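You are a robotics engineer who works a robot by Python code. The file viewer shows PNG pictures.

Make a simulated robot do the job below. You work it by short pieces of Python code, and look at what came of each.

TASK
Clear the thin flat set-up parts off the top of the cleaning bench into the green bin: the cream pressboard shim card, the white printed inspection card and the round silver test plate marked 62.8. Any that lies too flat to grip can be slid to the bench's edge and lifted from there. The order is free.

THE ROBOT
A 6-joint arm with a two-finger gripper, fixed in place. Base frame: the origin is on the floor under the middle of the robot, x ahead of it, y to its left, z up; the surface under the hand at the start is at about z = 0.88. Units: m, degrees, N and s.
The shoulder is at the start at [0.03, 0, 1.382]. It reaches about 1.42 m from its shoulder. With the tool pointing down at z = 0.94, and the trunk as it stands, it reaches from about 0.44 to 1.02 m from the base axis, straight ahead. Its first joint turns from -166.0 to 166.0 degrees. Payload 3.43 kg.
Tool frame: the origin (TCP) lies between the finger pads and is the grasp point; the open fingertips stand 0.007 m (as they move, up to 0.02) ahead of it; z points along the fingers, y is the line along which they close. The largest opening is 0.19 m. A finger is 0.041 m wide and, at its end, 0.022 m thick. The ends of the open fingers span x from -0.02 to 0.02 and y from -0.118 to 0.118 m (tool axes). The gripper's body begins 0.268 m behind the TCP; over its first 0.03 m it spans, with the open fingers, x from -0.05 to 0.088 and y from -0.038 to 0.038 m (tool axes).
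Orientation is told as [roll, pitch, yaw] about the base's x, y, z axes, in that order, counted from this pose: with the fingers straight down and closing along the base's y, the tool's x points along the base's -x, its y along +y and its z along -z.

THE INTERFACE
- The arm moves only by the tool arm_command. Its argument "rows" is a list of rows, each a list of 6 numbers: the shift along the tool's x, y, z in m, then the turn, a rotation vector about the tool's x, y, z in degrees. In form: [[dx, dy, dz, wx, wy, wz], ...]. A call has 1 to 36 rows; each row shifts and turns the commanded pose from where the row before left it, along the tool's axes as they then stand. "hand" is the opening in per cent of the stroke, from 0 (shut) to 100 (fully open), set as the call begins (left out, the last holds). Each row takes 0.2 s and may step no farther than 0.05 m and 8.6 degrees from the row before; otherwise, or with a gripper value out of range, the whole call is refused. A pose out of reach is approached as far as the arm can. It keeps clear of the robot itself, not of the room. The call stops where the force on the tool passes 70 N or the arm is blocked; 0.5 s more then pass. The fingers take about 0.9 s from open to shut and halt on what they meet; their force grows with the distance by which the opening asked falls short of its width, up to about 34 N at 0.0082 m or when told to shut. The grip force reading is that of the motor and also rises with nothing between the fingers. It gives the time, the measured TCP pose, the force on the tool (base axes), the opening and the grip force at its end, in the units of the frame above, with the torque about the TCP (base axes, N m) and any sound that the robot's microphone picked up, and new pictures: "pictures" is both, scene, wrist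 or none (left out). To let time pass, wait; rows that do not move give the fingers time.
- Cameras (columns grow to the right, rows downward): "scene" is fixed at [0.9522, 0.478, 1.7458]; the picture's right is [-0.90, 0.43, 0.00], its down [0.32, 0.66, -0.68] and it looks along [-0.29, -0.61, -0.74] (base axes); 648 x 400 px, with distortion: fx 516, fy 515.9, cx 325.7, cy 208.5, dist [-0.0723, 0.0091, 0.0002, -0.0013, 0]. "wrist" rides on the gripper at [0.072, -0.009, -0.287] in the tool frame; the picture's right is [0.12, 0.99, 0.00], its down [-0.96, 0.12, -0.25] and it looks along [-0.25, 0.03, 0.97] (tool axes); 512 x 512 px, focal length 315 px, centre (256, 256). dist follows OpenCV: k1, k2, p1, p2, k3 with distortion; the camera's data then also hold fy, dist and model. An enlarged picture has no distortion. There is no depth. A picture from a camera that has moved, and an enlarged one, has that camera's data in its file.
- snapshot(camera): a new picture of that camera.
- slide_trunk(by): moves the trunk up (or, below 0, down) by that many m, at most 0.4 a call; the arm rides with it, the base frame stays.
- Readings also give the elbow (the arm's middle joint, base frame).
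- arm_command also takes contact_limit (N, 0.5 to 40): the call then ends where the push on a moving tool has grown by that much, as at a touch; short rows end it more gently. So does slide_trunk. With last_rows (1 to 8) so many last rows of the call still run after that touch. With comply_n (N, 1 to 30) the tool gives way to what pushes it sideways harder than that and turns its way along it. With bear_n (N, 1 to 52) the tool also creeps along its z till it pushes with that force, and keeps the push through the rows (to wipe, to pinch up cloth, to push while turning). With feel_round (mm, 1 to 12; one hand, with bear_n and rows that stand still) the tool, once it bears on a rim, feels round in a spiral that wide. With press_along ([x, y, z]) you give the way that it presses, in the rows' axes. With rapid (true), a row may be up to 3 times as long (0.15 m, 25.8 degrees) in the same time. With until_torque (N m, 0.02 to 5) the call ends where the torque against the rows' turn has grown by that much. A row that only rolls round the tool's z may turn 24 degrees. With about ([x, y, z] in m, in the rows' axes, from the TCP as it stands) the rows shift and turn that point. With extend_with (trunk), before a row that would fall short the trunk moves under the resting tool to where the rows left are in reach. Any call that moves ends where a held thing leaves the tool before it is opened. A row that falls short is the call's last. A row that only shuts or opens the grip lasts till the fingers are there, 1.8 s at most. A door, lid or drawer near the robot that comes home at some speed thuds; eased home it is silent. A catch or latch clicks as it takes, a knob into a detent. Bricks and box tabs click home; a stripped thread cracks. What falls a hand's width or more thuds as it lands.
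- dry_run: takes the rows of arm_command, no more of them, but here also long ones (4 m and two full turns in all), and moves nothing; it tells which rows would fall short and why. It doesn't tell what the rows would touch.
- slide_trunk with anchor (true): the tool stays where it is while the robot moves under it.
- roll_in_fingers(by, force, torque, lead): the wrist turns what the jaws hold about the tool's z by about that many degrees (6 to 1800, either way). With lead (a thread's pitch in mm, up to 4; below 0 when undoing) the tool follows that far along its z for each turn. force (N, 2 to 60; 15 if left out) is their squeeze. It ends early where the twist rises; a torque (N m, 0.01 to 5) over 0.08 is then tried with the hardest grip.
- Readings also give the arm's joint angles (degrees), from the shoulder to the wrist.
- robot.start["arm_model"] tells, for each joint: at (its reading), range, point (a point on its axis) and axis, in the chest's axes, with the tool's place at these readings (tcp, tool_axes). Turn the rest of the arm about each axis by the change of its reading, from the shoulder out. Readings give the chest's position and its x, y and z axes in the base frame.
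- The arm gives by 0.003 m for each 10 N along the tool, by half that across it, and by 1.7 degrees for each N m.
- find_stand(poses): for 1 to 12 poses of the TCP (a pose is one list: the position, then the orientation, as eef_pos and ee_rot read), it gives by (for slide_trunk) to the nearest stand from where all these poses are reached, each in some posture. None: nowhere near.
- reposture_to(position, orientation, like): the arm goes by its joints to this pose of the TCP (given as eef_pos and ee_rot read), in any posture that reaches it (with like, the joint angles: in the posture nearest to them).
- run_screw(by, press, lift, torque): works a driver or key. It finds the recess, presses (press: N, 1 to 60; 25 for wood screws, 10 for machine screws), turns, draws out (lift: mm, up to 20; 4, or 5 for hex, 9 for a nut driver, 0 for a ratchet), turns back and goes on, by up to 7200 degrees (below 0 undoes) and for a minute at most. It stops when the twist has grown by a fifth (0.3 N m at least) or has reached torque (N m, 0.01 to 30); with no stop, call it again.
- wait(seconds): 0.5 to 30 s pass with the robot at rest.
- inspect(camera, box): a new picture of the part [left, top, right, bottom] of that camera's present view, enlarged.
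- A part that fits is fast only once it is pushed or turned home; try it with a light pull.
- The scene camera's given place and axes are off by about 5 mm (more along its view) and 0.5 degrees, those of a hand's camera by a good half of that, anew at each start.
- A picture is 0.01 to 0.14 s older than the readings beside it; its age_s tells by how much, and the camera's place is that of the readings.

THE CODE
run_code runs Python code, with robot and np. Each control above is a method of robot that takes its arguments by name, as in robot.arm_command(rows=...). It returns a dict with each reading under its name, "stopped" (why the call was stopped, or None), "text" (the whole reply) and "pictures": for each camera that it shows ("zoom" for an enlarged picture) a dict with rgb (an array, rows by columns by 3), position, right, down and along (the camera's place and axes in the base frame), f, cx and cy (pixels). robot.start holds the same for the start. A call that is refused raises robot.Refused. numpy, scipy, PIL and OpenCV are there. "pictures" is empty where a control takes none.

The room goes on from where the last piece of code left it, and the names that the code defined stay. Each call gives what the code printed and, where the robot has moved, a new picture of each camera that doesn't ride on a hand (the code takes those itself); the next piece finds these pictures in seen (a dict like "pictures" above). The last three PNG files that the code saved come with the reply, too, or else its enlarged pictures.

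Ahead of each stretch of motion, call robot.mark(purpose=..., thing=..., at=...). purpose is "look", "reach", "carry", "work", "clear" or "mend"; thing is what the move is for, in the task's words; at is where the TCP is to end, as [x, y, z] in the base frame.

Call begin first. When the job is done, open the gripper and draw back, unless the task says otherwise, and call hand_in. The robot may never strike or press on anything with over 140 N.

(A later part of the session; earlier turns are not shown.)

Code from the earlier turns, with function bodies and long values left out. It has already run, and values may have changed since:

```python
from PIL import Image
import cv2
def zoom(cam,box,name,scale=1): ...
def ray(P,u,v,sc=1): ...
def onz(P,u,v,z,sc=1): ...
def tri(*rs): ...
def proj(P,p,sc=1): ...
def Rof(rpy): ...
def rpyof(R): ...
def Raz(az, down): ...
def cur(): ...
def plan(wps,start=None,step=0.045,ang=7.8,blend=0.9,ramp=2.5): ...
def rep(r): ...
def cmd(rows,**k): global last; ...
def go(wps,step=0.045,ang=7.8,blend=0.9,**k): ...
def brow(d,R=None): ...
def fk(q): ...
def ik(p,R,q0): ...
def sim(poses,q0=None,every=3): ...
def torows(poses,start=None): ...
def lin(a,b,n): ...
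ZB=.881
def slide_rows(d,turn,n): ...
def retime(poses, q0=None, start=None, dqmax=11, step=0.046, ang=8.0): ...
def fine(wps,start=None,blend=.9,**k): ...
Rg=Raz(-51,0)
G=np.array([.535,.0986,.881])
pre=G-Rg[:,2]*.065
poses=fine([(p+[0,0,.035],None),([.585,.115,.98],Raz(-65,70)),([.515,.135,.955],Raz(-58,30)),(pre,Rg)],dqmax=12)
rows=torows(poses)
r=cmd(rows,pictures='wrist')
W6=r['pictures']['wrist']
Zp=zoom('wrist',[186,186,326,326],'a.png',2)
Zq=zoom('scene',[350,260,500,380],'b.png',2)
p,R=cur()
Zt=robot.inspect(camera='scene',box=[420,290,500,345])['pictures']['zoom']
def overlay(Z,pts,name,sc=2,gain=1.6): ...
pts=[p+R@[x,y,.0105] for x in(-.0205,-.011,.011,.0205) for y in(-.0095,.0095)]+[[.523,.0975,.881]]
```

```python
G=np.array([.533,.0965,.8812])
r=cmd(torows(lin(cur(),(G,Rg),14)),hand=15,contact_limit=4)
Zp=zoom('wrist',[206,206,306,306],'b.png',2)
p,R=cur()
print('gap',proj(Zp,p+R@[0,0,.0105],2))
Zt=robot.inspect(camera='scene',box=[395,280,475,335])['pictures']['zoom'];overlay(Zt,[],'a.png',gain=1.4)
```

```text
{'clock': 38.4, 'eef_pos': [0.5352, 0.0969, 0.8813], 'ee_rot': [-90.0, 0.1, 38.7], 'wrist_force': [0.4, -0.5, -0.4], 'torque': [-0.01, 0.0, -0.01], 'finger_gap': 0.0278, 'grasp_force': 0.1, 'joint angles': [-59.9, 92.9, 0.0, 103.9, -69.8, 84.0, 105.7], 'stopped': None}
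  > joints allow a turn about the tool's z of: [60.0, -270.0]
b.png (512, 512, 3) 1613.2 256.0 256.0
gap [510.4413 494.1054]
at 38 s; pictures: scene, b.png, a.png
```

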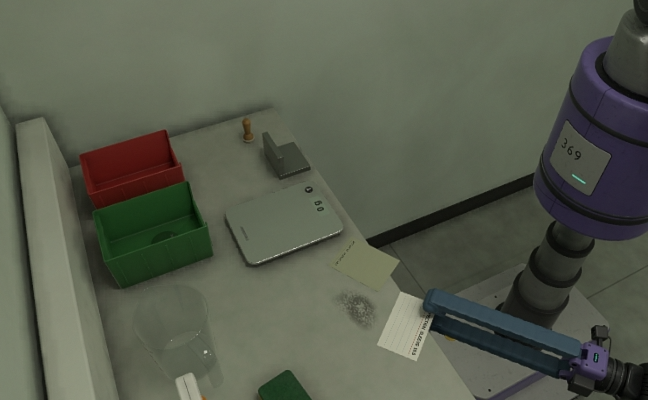

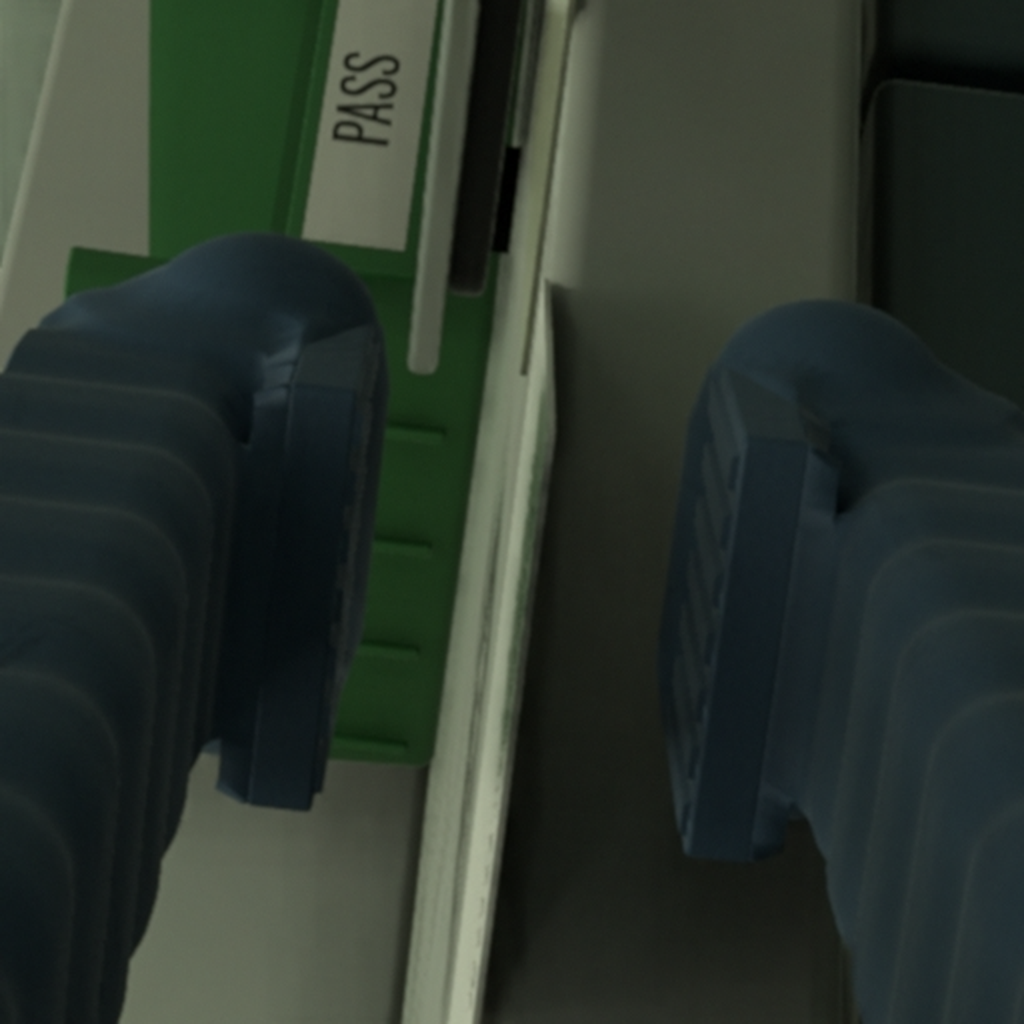

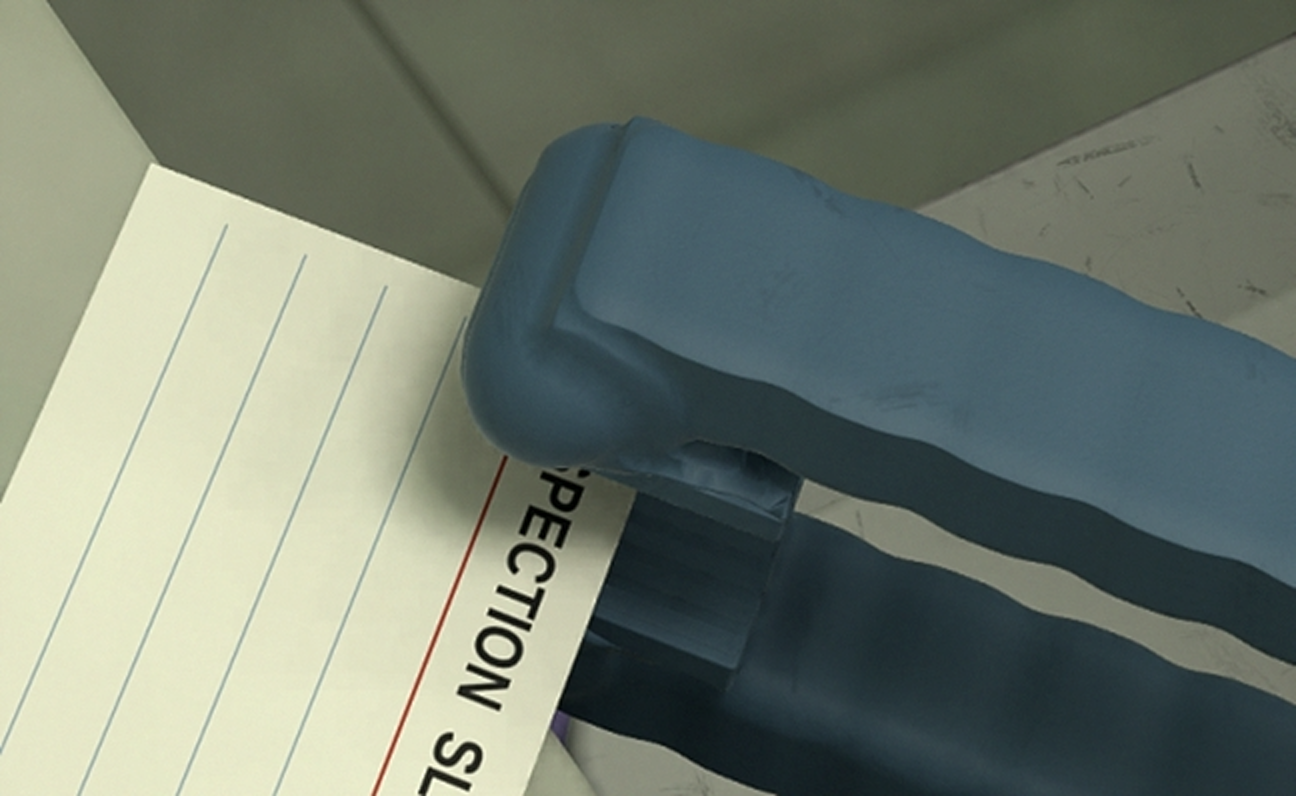

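```python
r=cmd([[0]*6]*2,hand=0)
Zp=zoom('wrist',[206,206,306,306],'b.png',2)
Zq=zoom('scene',[350,260,500,380],'a.png',2)
pg,Rgr=cur()
ua=np.array([.629,-.777,0]);ub=np.array([.777,.629,0]);w2=np.array([.523,.0975,.8815])
WC=np.array([Rgr.T@(c-pg) for c in(w2,w2+.076*ua,w2+.076*ua+.127*ub,w2+.127*ub)]);print(WC)
Rw=Raz(-90,58)
print((Rw@WC.T).T)
T=np.array([.915,-.284,.952])
print(T+(Rw@WC.T).T)
poses=fine([(pg+[-.003,0,.05],None),([.60,.02,1.04],Raz(-56,14)),([.80,-.20,1.09],Raz(-78,45)),([.915,-.27,1.085],Rw),(T+[0,0,.03],Rw)])
sim(poses,every=1);print(robot.dry_run(rows=torows(poses))['text'])
for p,R in poses: print((p+(R@WC.T).T).round(3).tolist())
```

```text
{'clock': 39.1, 'eef_pos': [0.5352, 0.097, 0.8809], 'ee_rot': [-89.7, 0.2, 38.9], 'wrist_force': [-0.3, 0.3, -1.0], 'torque': [-0.01, -0.02, 0.04], 'finger_gap': 0.0007, 'grasp_force': 28.2, 'joint angles': [-59.9, 92.8, 0.0, 104.1, -69.9, 83.8, 105.6], 'stopped': None}
  > mean force: [0.21, 0.08, -0.16]
  > joints allow a turn about the tool's z of: [60.0, -270.0]
b.png (512, 512, 3) 1613.2 256.0 256.0
a.png (398, 648, 3) 1670.1 -2.7 -167.0
[[ 0.0092 -0.0005 -0.0081]
 [ 0.0091 -0.0009  0.0679]
 [-0.1179 -0.0014  0.0677]
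 [-0.1178 -0.001  -0.0083]]
[[-0.0092  0.0038  0.0071]
 [-0.0091 -0.0368 -0.0571]
 [ 0.1179 -0.037  -0.0567]
 [ 0.1178  0.0036  0.0075]]
[[ 0.9058 -0.2802  0.9591]
 [ 0.9059 -0.3208  0.8949]
 [ 1.0329 -0.321   0.8953]
 [ 1.0328 -0.2804  0.9595]]
0 [0.535 0.097 0.891] [-60.  92.  -0. 105. -70.  84. 106.] dq 1.0 e 0.0 elb [0.32 0.49 1.32] wr [0.27 0.42 0.89]
1 [0.537 0.093 0.915] [-59.  89.  -0. 108. -70.  83. 106.] dq 3.0 e 0.0 elb [0.32 0.49 1.35] wr [0.28 0.42 0.92]
2 [0.546 0.081 0.948] [-57.  84.  -0. 113. -72.  81. 107.] dq 5.0 e 0.0 elb [0.34 0.48 1.39] wr [0.29 0.41 0.97]
3 [0.563 0.062 0.98 ] [-54.  79.  -0. 118. -75.  79. 107.] dq 6.0 e 0.0 elb [0.36 0.46 1.45] wr [0.32 0.39 1.03]
4 [0.582 0.04  1.01 ] [-50.  72.  -0. 123. -79.  76. 105.] dq 6.0 e 0.0 elb [0.39 0.43 1.51] wr [0.35 0.37 1.08]
5 [0.604 0.015 1.033] [-45.  67.  -0. 125. -82.  74. 103.] dq 6.0 e 0.0 elb [0.41 0.38 1.57] wr [0.38 0.35 1.14]
6 [ 0.63  -0.013  1.046] [-39.  62.  -0. 126. -84.  70.  99.] dq 6.0 e 0.0 elb [0.44 0.33 1.61] wr [0.43 0.32 1.18]
7 [ 0.658 -0.044  1.055] [-33.  58.  -0. 125. -86.  67.  94.] dq 6.0 e 0.0 elb [0.45 0.28 1.65] wr [0.48 0.29 1.22]
8 [ 0.686 -0.075  1.062] [-27.  54.  -0. 122. -86.  63.  88.] dq 6.0 e 0.0 elb [0.47 0.23 1.68] wr [0.53 0.26 1.25]
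9 [ 0.714 -0.106  1.069] [-22.  51.  -0. 119. -84.  59.  80.] dq 8.0 e 0.0 elb [0.47 0.18 1.7 ] wr [0.58 0.22 1.29]
10 [ 0.743 -0.137  1.076] [-17.  49.  -0. 114. -81.  55.  71.] dq 9.0 e 0.0 elb [0.47 0.13 1.72] wr [0.63 0.18 1.32]
11 [ 0.771 -0.167  1.082] [-12.  48.  -0. 108. -75.  52.  61.] dq 10.0 e 0.0 elb [0.48 0.09 1.73] wr [0.68 0.14 1.35]
12 [ 0.8   -0.194  1.087] [ -8.  48.  -0. 102. -67.  50.  50.] dq 11.0 e 0.0 elb [0.48 0.06 1.73] wr [0.74 0.09 1.38]
13 [ 0.832 -0.218  1.088] [ -4.  50.  -0.  93. -59.  51.  40.] dq 11.0 e 0.0 elb [0.49 0.03 1.72] wr [0.79 0.05 1.4 ]
14 [ 0.867 -0.241  1.086] [ -1.  53.  -0.  83. -50.  53.  30.] dq 10.0 e 0.0 elb [0.51 0.01 1.69] wr [0.84 0.01 1.42]
15 [ 0.896 -0.26   1.077] [  2.  56.  -0.  74. -43.  56.  23.] dq 9.0 e 0.0 elb [ 0.53 -0.02  1.66] wr [ 0.89 -0.03  1.42]
16 [ 0.911 -0.272  1.052] [  3.  60.  -0.  69. -40.  57.  20.] dq 5.0 e 0.0 elb [ 0.54 -0.03  1.63] wr [ 0.91 -0.05  1.4 ]
17 [ 0.915 -0.279  1.018] [  4.  62.  -0.  67. -40.  56.  21.] dq 3.0 e 0.0 elb [ 0.55 -0.03  1.61] wr [ 0.91 -0.06  1.37]
18 [ 0.915 -0.283  0.992] [  4.  64.  -0.  67. -41.  54.  22.] dq 2.0 e 0.0 elb [ 0.56 -0.04  1.59] wr [ 0.91 -0.06  1.34]
19 [ 0.915 -0.284  0.982] [  4.  65.  -0.  67. -41.  54.  22.] dq 1.0 e 0.0 elb [ 0.56 -0.04  1.58] wr [ 0.91 -0.06  1.33]
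every row is in reach
[[0.523, 0.097, 0.892], [0.57, 0.038, 0.892], [0.669, 0.118, 0.892], [0.621, 0.177, 0.892]]
[[0.525, 0.094, 0.916], [0.572, 0.034, 0.915], [0.671, 0.114, 0.915], [0.624, 0.173, 0.916]]
[[0.534, 0.082, 0.949], [0.581, 0.022, 0.945], [0.681, 0.1, 0.945], [0.634, 0.16, 0.949]]
[[0.551, 0.063, 0.981], [0.596, 0.003, 0.973], [0.698, 0.079, 0.974], [0.652, 0.139, 0.982]]
[[0.57, 0.041, 1.012], [0.614, -0.02, 0.998], [0.717, 0.053, 0.999], [0.674, 0.114, 1.012]]
[[0.593, 0.017, 1.035], [0.633, -0.045, 1.017], [0.739, 0.025, 1.018], [0.699, 0.086, 1.036]]
[[0.618, -0.011, 1.049], [0.656, -0.073, 1.026], [0.765, -0.008, 1.028], [0.728, 0.053, 1.052]]
[[0.647, -0.042, 1.058], [0.68, -0.104, 1.029], [0.792, -0.045, 1.032], [0.759, 0.017, 1.061]]
[[0.675, -0.072, 1.065], [0.704, -0.134, 1.031], [0.819, -0.081, 1.035], [0.79, -0.02, 1.069]]
[[0.703, -0.103, 1.073], [0.728, -0.163, 1.033], [0.846, -0.117, 1.037], [0.822, -0.057, 1.077]]
[[0.732, -0.134, 1.081], [0.752, -0.192, 1.036], [0.873, -0.152, 1.039], [0.852, -0.094, 1.084]]
[[0.76, -0.164, 1.088], [0.776, -0.22, 1.039], [0.899, -0.187, 1.041], [0.883, -0.131, 1.09]]
[[0.789, -0.191, 1.093], [0.801, -0.244, 1.04], [0.925, -0.218, 1.041], [0.914, -0.164, 1.094]]
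[[0.822, -0.215, 1.094], [0.83, -0.265, 1.038], [0.955, -0.246, 1.039], [0.947, -0.196, 1.096]]
[[0.857, -0.237, 1.093], [0.862, -0.283, 1.033], [0.988, -0.273, 1.034], [0.984, -0.226, 1.094]]
[[0.887, -0.256, 1.084], [0.888, -0.299, 1.021], [1.015, -0.295, 1.022], [1.014, -0.252, 1.085]]
[[0.902, -0.268, 1.059], [0.903, -0.31, 0.995], [1.029, -0.309, 0.996], [1.029, -0.268, 1.059]]
[[0.906, -0.275, 1.025], [0.906, -0.316, 0.96], [1.033, -0.316, 0.961], [1.033, -0.276, 1.025]]
[[0.906, -0.279, 0.999], [0.906, -0.319, 0.935], [1.033, -0.32, 0.935], [1.033, -0.279, 1.0]]
[[0.906, -0.28, 0.989], [0.906, -0.321, 0.925], [1.033, -0.321, 0.925], [1.033, -0.28, 0.99]]
at 39 s; pictures: scene, b.png, a.png
```

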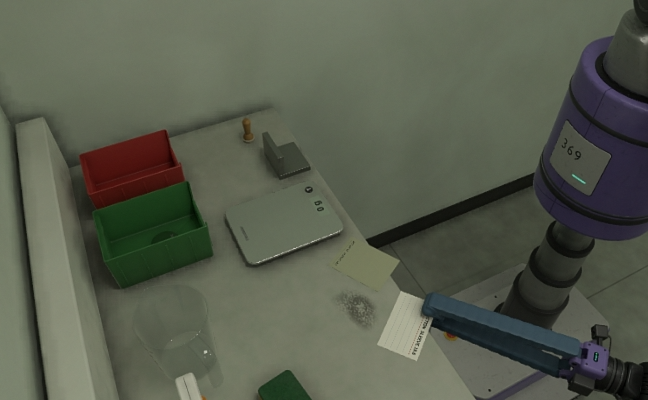

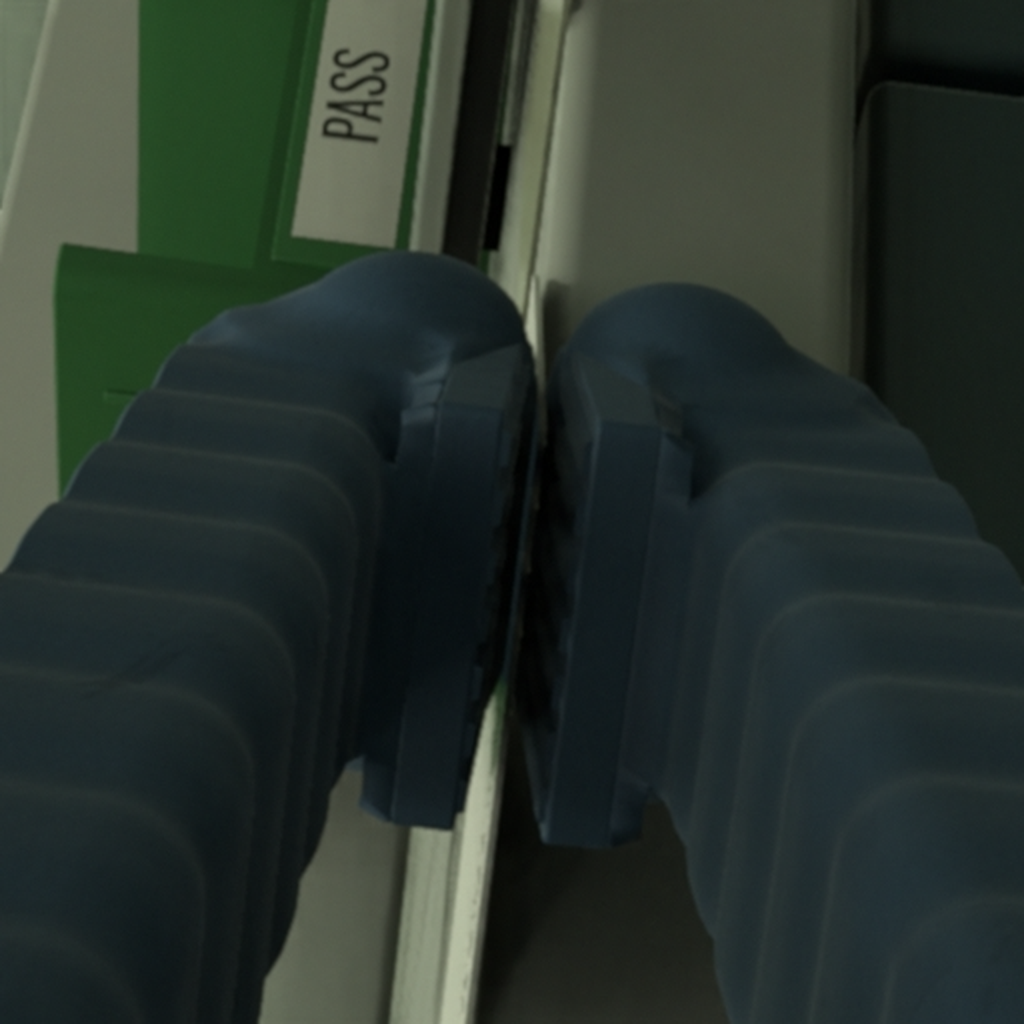

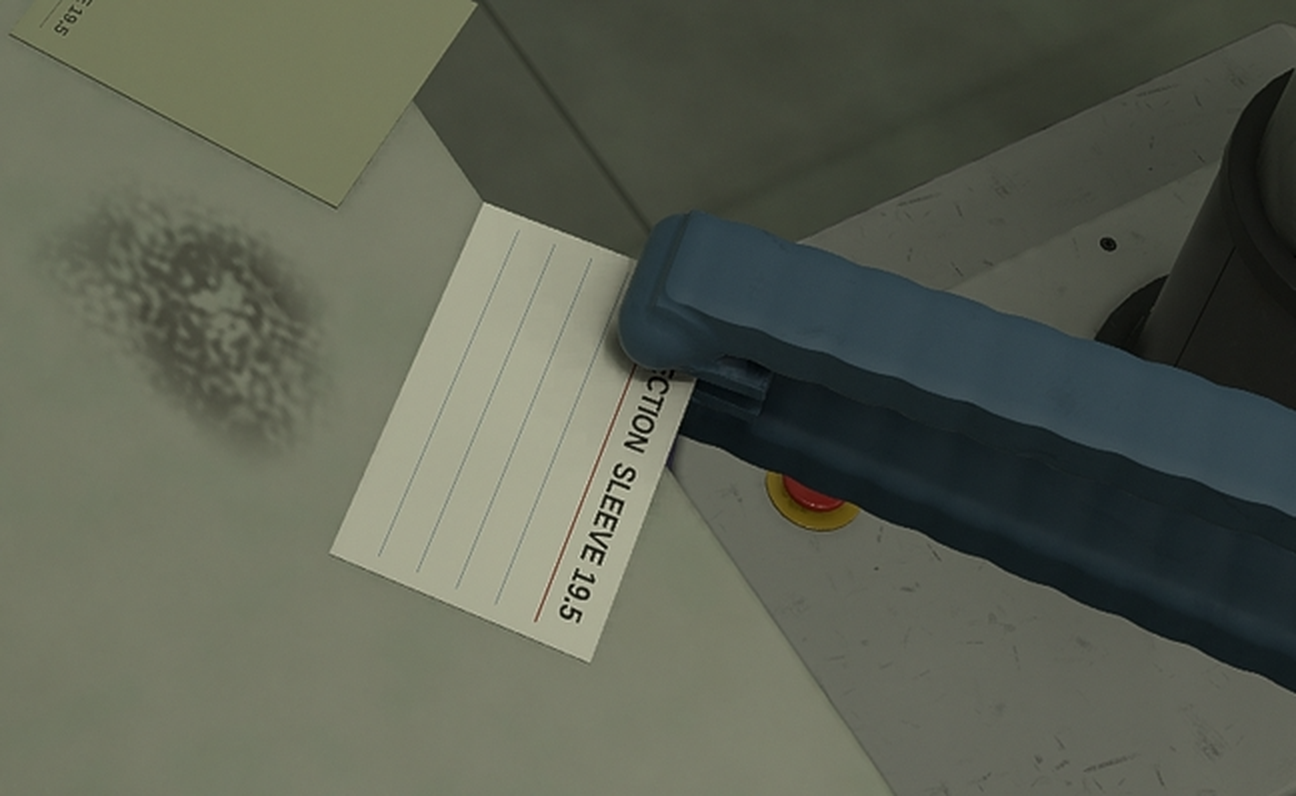

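```python
T=np.array([.911,-.281,.948])
robot.mark(purpose='carry',thing='white printed inspection card',at=T.tolist())
poses=fine([(pg+[-.003,0,.06],None),([.60,.02,1.04],Raz(-56,14)),([.80,-.20,1.085],Raz(-78,45)),([.911,-.266,1.085],Rw),(T+[0,.002,.03],Rw)])
r=cmd(torows(poses),pictures='wrist')
W7=r['pictures']['wrist'];Image.fromarray(W7['rgb']).resize((1024,1024),Image.LANCZOS).save('w.png')
Zd3=robot.inspect(camera='scene',box=[70,160,230,300])['pictures']['zoom']
p,R=cur();overlay(Zd3,p+(R@WC.T).T+[.011,-.013,0],'a.png',gain=1.3)
```

```text
{'clock': 43.7, 'eef_pos': [0.9097, -0.279, 0.977], 'ee_rot': [-31.9, -0.1, 0.2], 'wrist_force': [0.3, -0.1, 0.2], 'torque': [0.0, -0.02, -0.01], 'finger_gap': 0.0007, 'grasp_force': 28.9, 'joint angles': [3.9, 64.2, 0.0, 68.3, -41.3, 53.0, 23.2], 'stopped': None}
  > joints allow a turn about the tool's z of: [150.0, -190.0]
at 44 s; pictures: scene, w.png, a.png
```

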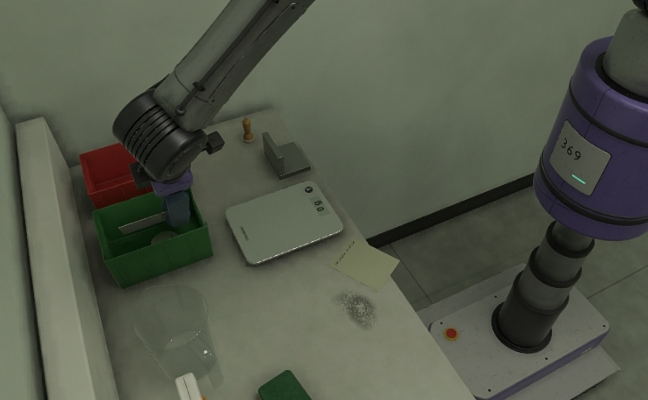

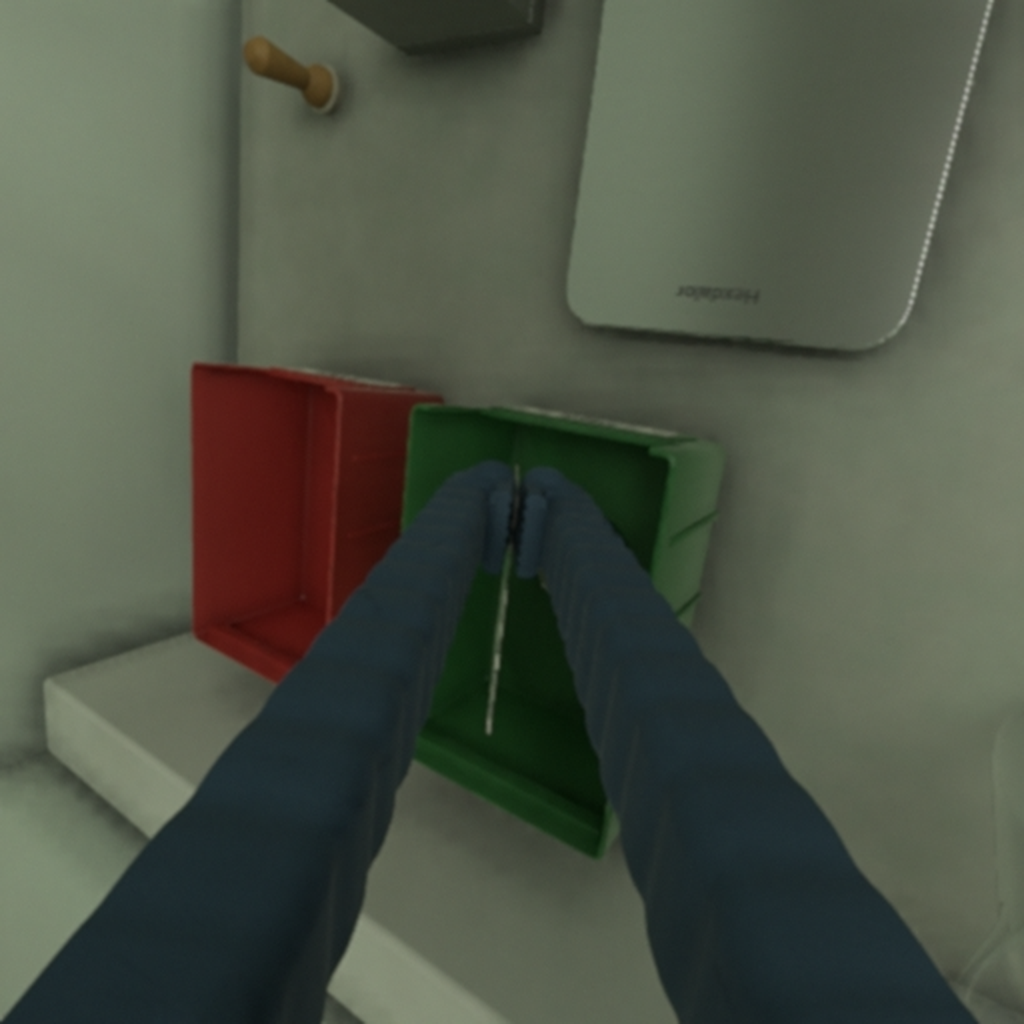

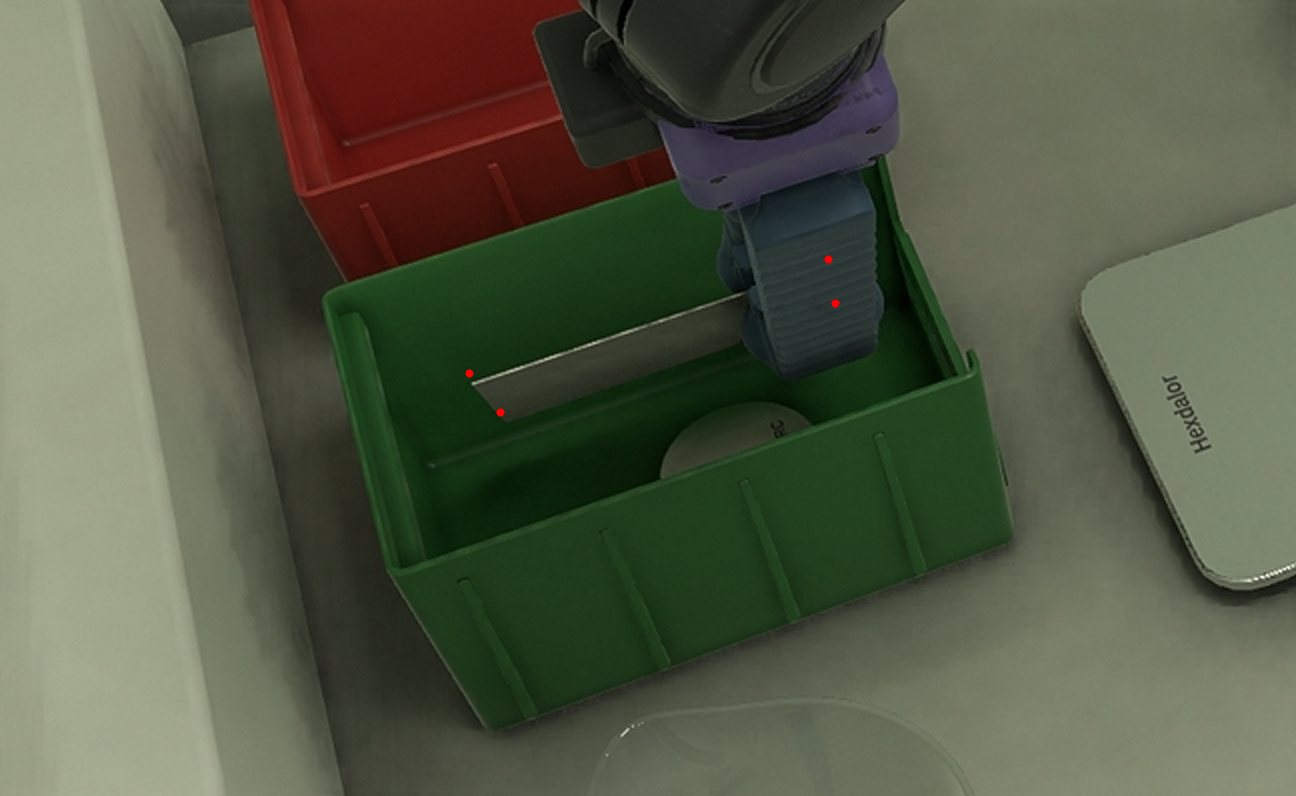

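```python
Rw2=Raz(-90,64);T=np.array([.911,-.289,.949])
robot.mark(purpose='carry',thing='white printed inspection card',at=T.tolist())
r=go([(T,Rw2)],step=.014,blend=.7)
out=T-Rw2[:,2]*.095
robot.mark(purpose='clear',thing='white printed inspection card',at=out.tolist())
r=cmd([[0]*6],hand=11)
r=go([(out,None)],step=.03,blend=.8,pictures='wrist')
W8=r['pictures']['wrist'];Image.fromarray(W8['rgb']).resize((1024,1024),Image.LANCZOS).save('w.png')
Zd3=zoom('scene',[70,160,230,300],'a.png',2)
```

```text
4 rows
{'clock': 45.1, 'eef_pos': [0.911, -0.2873, 0.9487], 'ee_rot': [-25.9, 0.1, 0.0], 'wrist_force': [0.2, 0.7, -0.7], 'torque': [-0.04, 0.0, 0.04], 'finger_gap': 0.0007, 'grasp_force': 28.2, 'joint angles': [6.9, 65.5, 0.0, 66.3, -34.3, 50.4, 16.0], 'stopped': None}
  > joints allow a turn about the tool's z of: [150.0, -190.0]
{'clock': 45.8, 'eef_pos': [0.9108, -0.2875, 0.9487], 'ee_rot': [-25.8, 0.1, -0.2], 'wrist_force': [0.3, 0.3, -0.1], 'torque': [0.01, -0.03, 0.01], 'finger_gap': 0.0209, 'grasp_force': 0.2, 'joint angles': [6.9, 65.4, 0.0, 66.4, -34.3, 50.4, 16.0], 'stopped': None}
  > mean force: [0.05, -0.47, -0.03]
  > joints allow a turn about the tool's z of: [150.0, -190.0]
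6 rows
{'clock': 47.6, 'eef_pos': [0.9133, -0.2487, 1.0338], 'ee_rot': [-25.8, 0.1, -0.2], 'wrist_force': [0.7, -1.0, 0.4], 'torque': [0.01, -0.03, 0.01], 'finger_gap': 0.0209, 'grasp_force': 0.0, 'joint angles': [4.3, 59.5, 0.0, 67.5, -32.0, 55.5, 14.8], 'stopped': None}
  > joints allow a turn about the tool's z of: [150.0, -180.0]
a.png (398, 648, 3) 1439.6 820.8 137.7
at 48 s; pictures: scene, w.png, a.png
```

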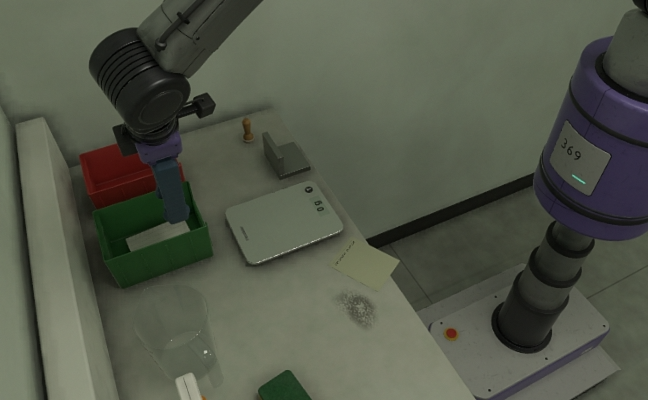

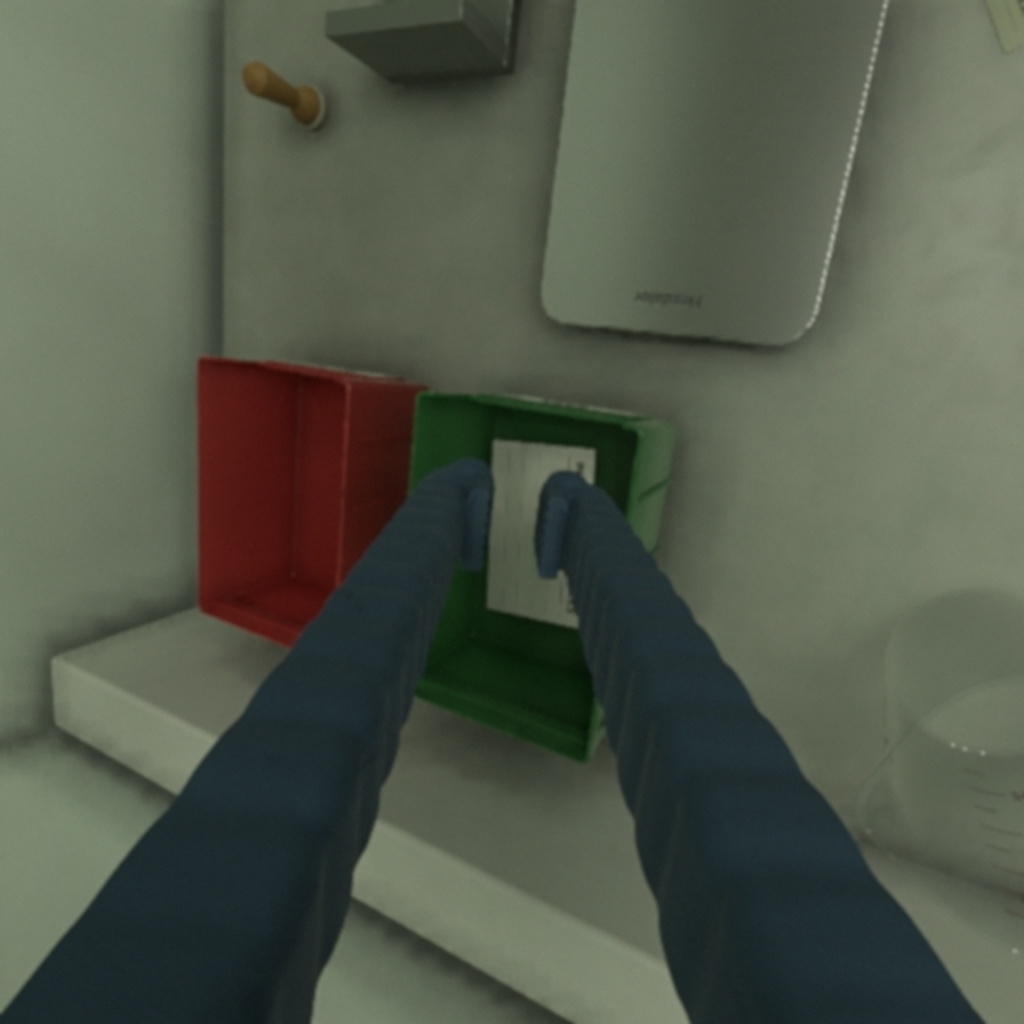

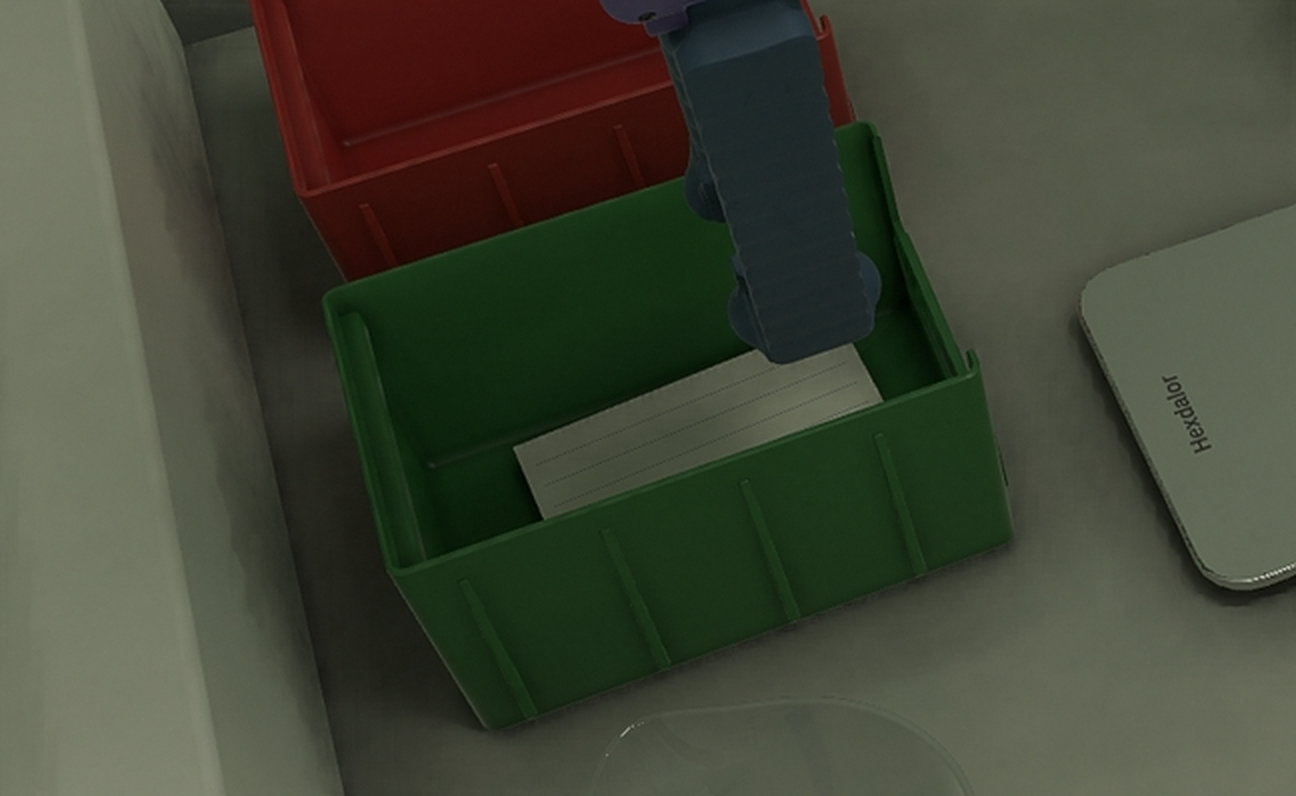

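```python
Rg=Raz(-57,0)
s2=np.array([.5315,-.0255,.8815]);sa=np.array([np.cos(np.radians(-59.3)),np.sin(np.radians(-59.3)),0]);sb=np.array([-sa[1],sa[0],0])
G=np.array([.535,-.0275,.8808]);pre=G-Rg[:,2]*.06
print('grip line centre in card axes',(G+.009*Rg[:,2]-s2)@sa,(G+.009*Rg[:,2]-s2)@sb)
poses=fine([([.78,-.16,1.06],Raz(-80,45)),([.515,.015,.99],Raz(-60,9)),(pre,Rg)])
sim(poses,every=2)
def clear(p,R):
    m=1
    for x in(-.025,.025):
        for z in(.02,-.05,-.15,-.27):
            q=p+R@[x,.042,z]
            db=np.hypot(max(.567-q[0],0),max(q[2]-(.906 if q[1]<-.135 else .881),0))
            a,b=(q-s2)@sa,(q-s2)@sb
            dc=np.linalg.norm([max(-a,0,a-.115),max(-b,0,b-.089),max(q[2]-.882,0)])
            m=min(m,db,dc)
    return round(m,3)
cl=[clear(*a) for a in poses];print(cl);t=robot.dry_run(rows=torows(poses))['text'];print(t)
assert min(cl)>.02 and t.startswith('every')
robot.mark(purpose='reach',thing='cream pressboard shim card',at=G.tolist())
r=cmd(torows(poses),hand=15)
Zp=zoom('wrist',[206,206,306,306],'b.png',2)
p,R=cur();print('s2',proj(Zp,s2,2)+[15,3],'s1',proj(Zp,s2+.115*sa,2)+[15,3])
Zt=robot.inspect(camera='scene',box=[325,225,465,315])['pictures']['zoom'];overlay(Zt,[s2]+[p+R@[x,-.025,.009] for x in(-.0145,0,.0145)],'a.png',gain=1.5)
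```

```text
grip line centre in card axes 0.012499354311914419 0.0023495832475589483
0 [ 0.904 -0.243  1.036] [  4.  59.   0.  70. -34.  54.  17.] dq 3.0 e 0.0 elb [ 0.54 -0.03  1.64] wr [ 0.9  -0.05  1.41]
2 [ 0.848 -0.205  1.047] [ -2.  53.   0.  87. -49.  50.  34.] dq 10.0 e 0.0 elb [0.51 0.02 1.69] wr [0.83 0.03 1.39]
4 [ 0.776 -0.158  1.054] [-11.  51.   0. 103. -66.  51.  55.] dq 11.0 e 0.0 elb [0.49 0.09 1.71] wr [0.72 0.13 1.35]
6 [ 0.706 -0.111  1.041] [-20.  53.  -0. 115. -78.  57.  77.] dq 11.0 e 0.0 elb [0.48 0.17 1.69] wr [0.61 0.21 1.28]
8 [ 0.634 -0.064  1.021] [-31.  60.   0. 122. -81.  64.  94.] dq 8.0 e 0.0 elb [0.47 0.27 1.63] wr [0.49 0.29 1.2 ]
10 [ 0.563 -0.016  1.002] [-44.  69.   0. 125. -77.  71. 105.] dq 6.0 e 0.0 elb [0.43 0.38 1.54] wr [0.38 0.34 1.11]
12 [0.514 0.015 0.957] [-54.  81.  -0. 120. -71.  76. 110.] dq 6.0 e 0.0 elb [0.37 0.46 1.42] wr [0.3  0.37 1.  ]
14 [0.504 0.022 0.891] [-56.  92.  -0. 110. -68.  80. 111.] dq 4.0 e 0.0 elb [0.35 0.47 1.31] wr [0.28 0.37 0.9 ]
15 [0.502 0.023 0.881] [-56.  94.  -0. 108. -68.  81. 111.] dq 2.0 e 0.0 elb [0.34 0.47 1.3 ] wr [0.28 0.37 0.88]
[np.float64(0.093), np.float64(0.095), np.float64(0.1), np.float64(0.104), np.float64(0.104), np.float64(0.123), np.float64(0.113), np.float64(0.102), np.float64(0.092), np.float64(0.083), np.float64(0.074), np.float64(0.06), np.float64(0.039), np.float64(0.03), np.float64(0.032), np.float64(0.033)]
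every row is in reach
{'clock': 51.3, 'eef_pos': [0.5015, 0.0195, 0.8819], 'ee_rot': [-90.6, 0.2, 32.9], 'wrist_force': [-0.7, -0.1, -0.4], 'torque': [0.01, -0.02, 0.05], 'finger_gap': 0.0288, 'grasp_force': 0.2, 'joint angles': [-56.4, 94.4, 0.0, 108.0, -67.9, 81.8, 110.6], 'stopped': None}
  > joints allow a turn about the tool's z of: [60.0, -280.0]
b.png (512, 512, 3) 1613.2 256.0 256.0
s2 [517.5778 391.87  ] s1 [531.267  193.1724]
at 51 s; pictures: scene, b.png, a.png
```

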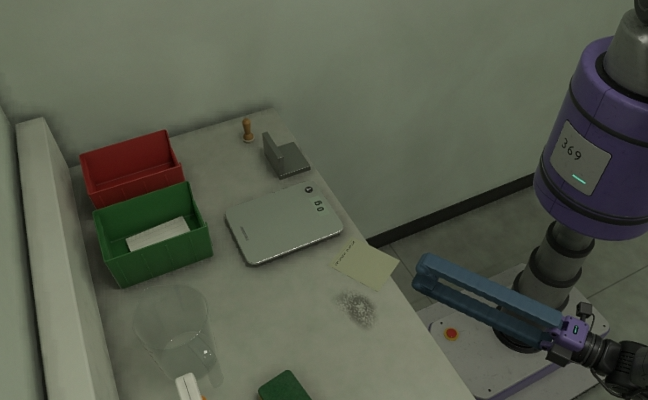

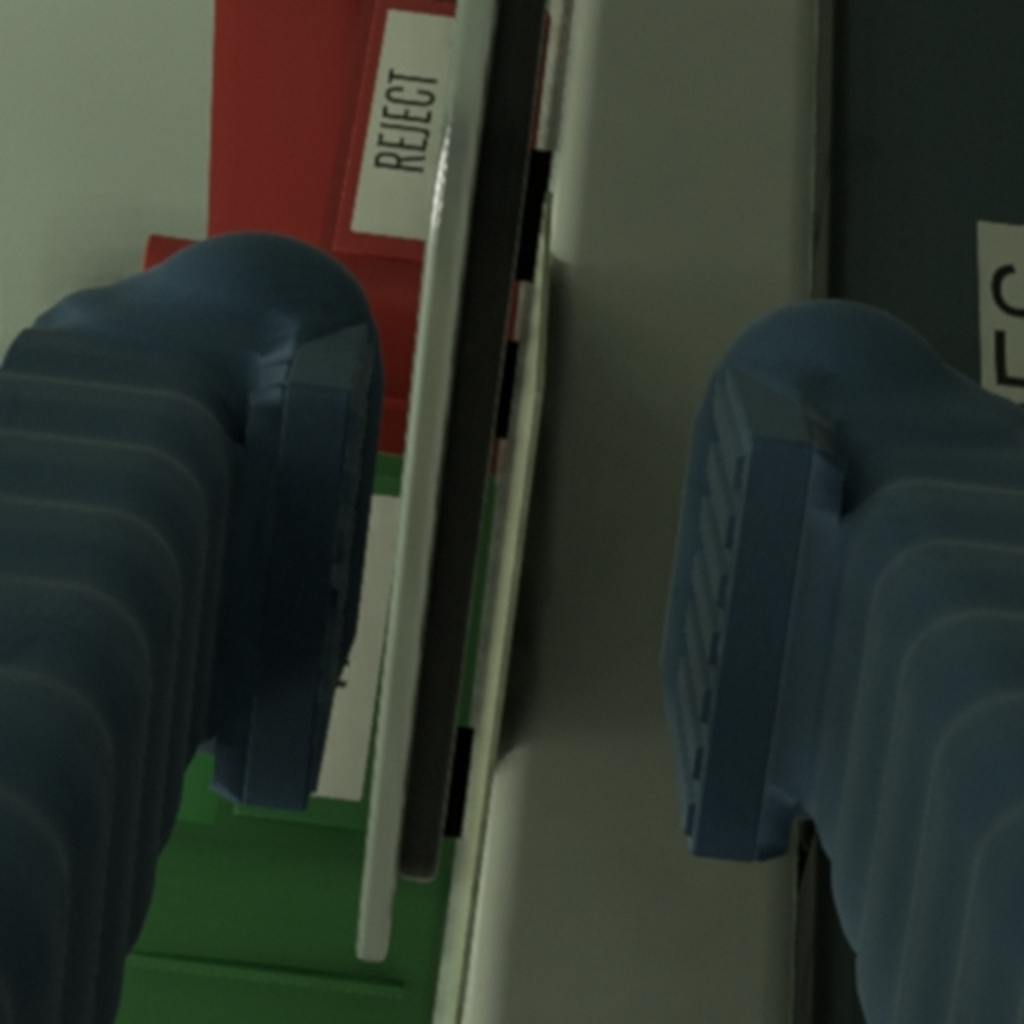

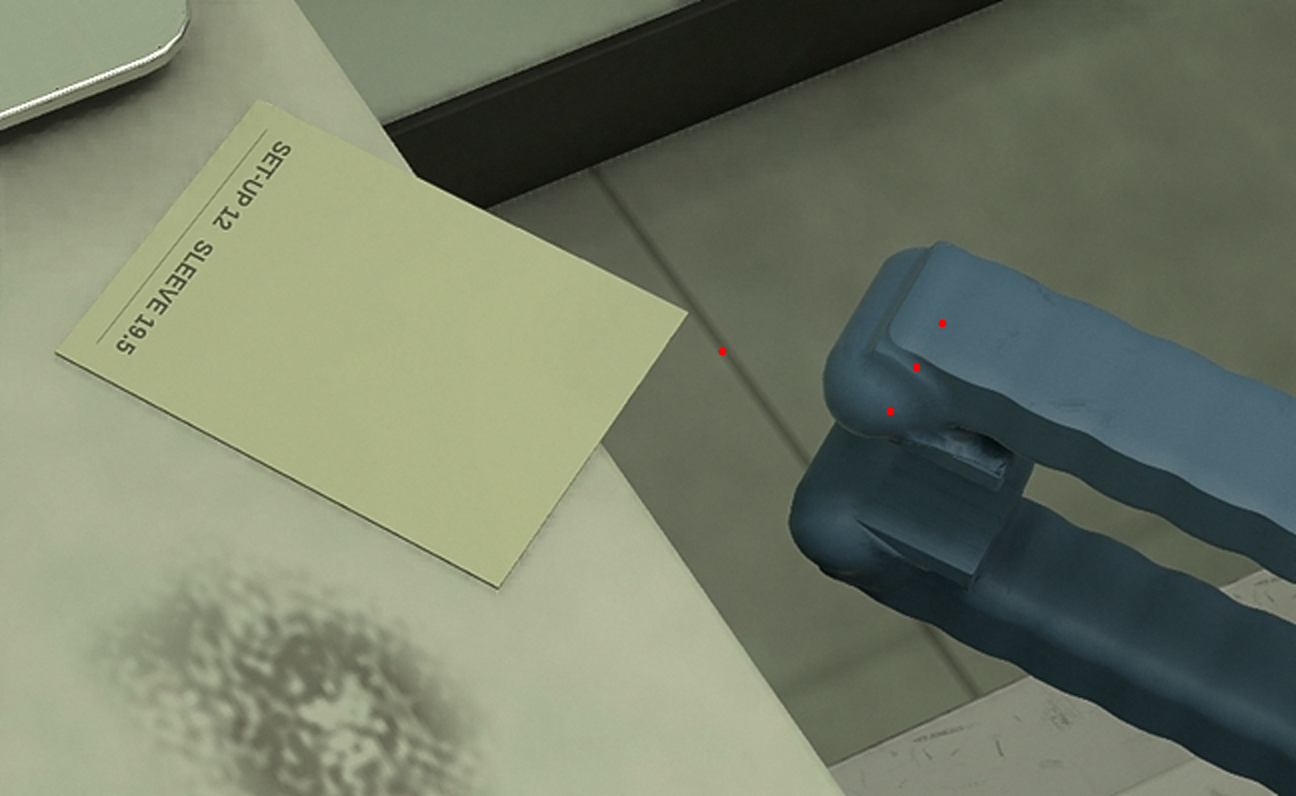

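```python
G=np.array([.5348,-.0272,.8802])
r=cmd(torows(lin(cur(),(G,Rg),13)),contact_limit=4)
Zp=zoom('wrist',[206,206,306,306],'b.png',2)
p,R=cur();print('grip line centre in card axes',(p+.009*R[:,2]-s2)@sa,(p+.009*R[:,2]-s2)@sb)
Zt=robot.inspect(camera='scene',box=[350,235,430,290])['pictures']['zoom'];overlay(Zt,[],'a.png',gain=1.5)
```

```text
{'clock': 54.4, 'eef_pos': [0.5328, -0.0248, 0.8799], 'ee_rot': [-89.6, 0.1, 33.2], 'wrist_force': [-0.3, -0.4, 0.5], 'torque': [0.01, 0.03, 0.01], 'finger_gap': 0.0288, 'grasp_force': 0.1, 'joint angles': [-49.4, 94.4, 0.0, 110.6, -75.4, 82.8, 114.0], 'stopped': None}
  > joints allow a turn about the tool's z of: [50.0, -280.0]
b.png (512, 512, 3) 1613.2 256.0 256.0
grip line centre in card axes 0.009053028865859911 0.0018676433581874838
at 54 s; pictures: scene, b.png, a.png
```

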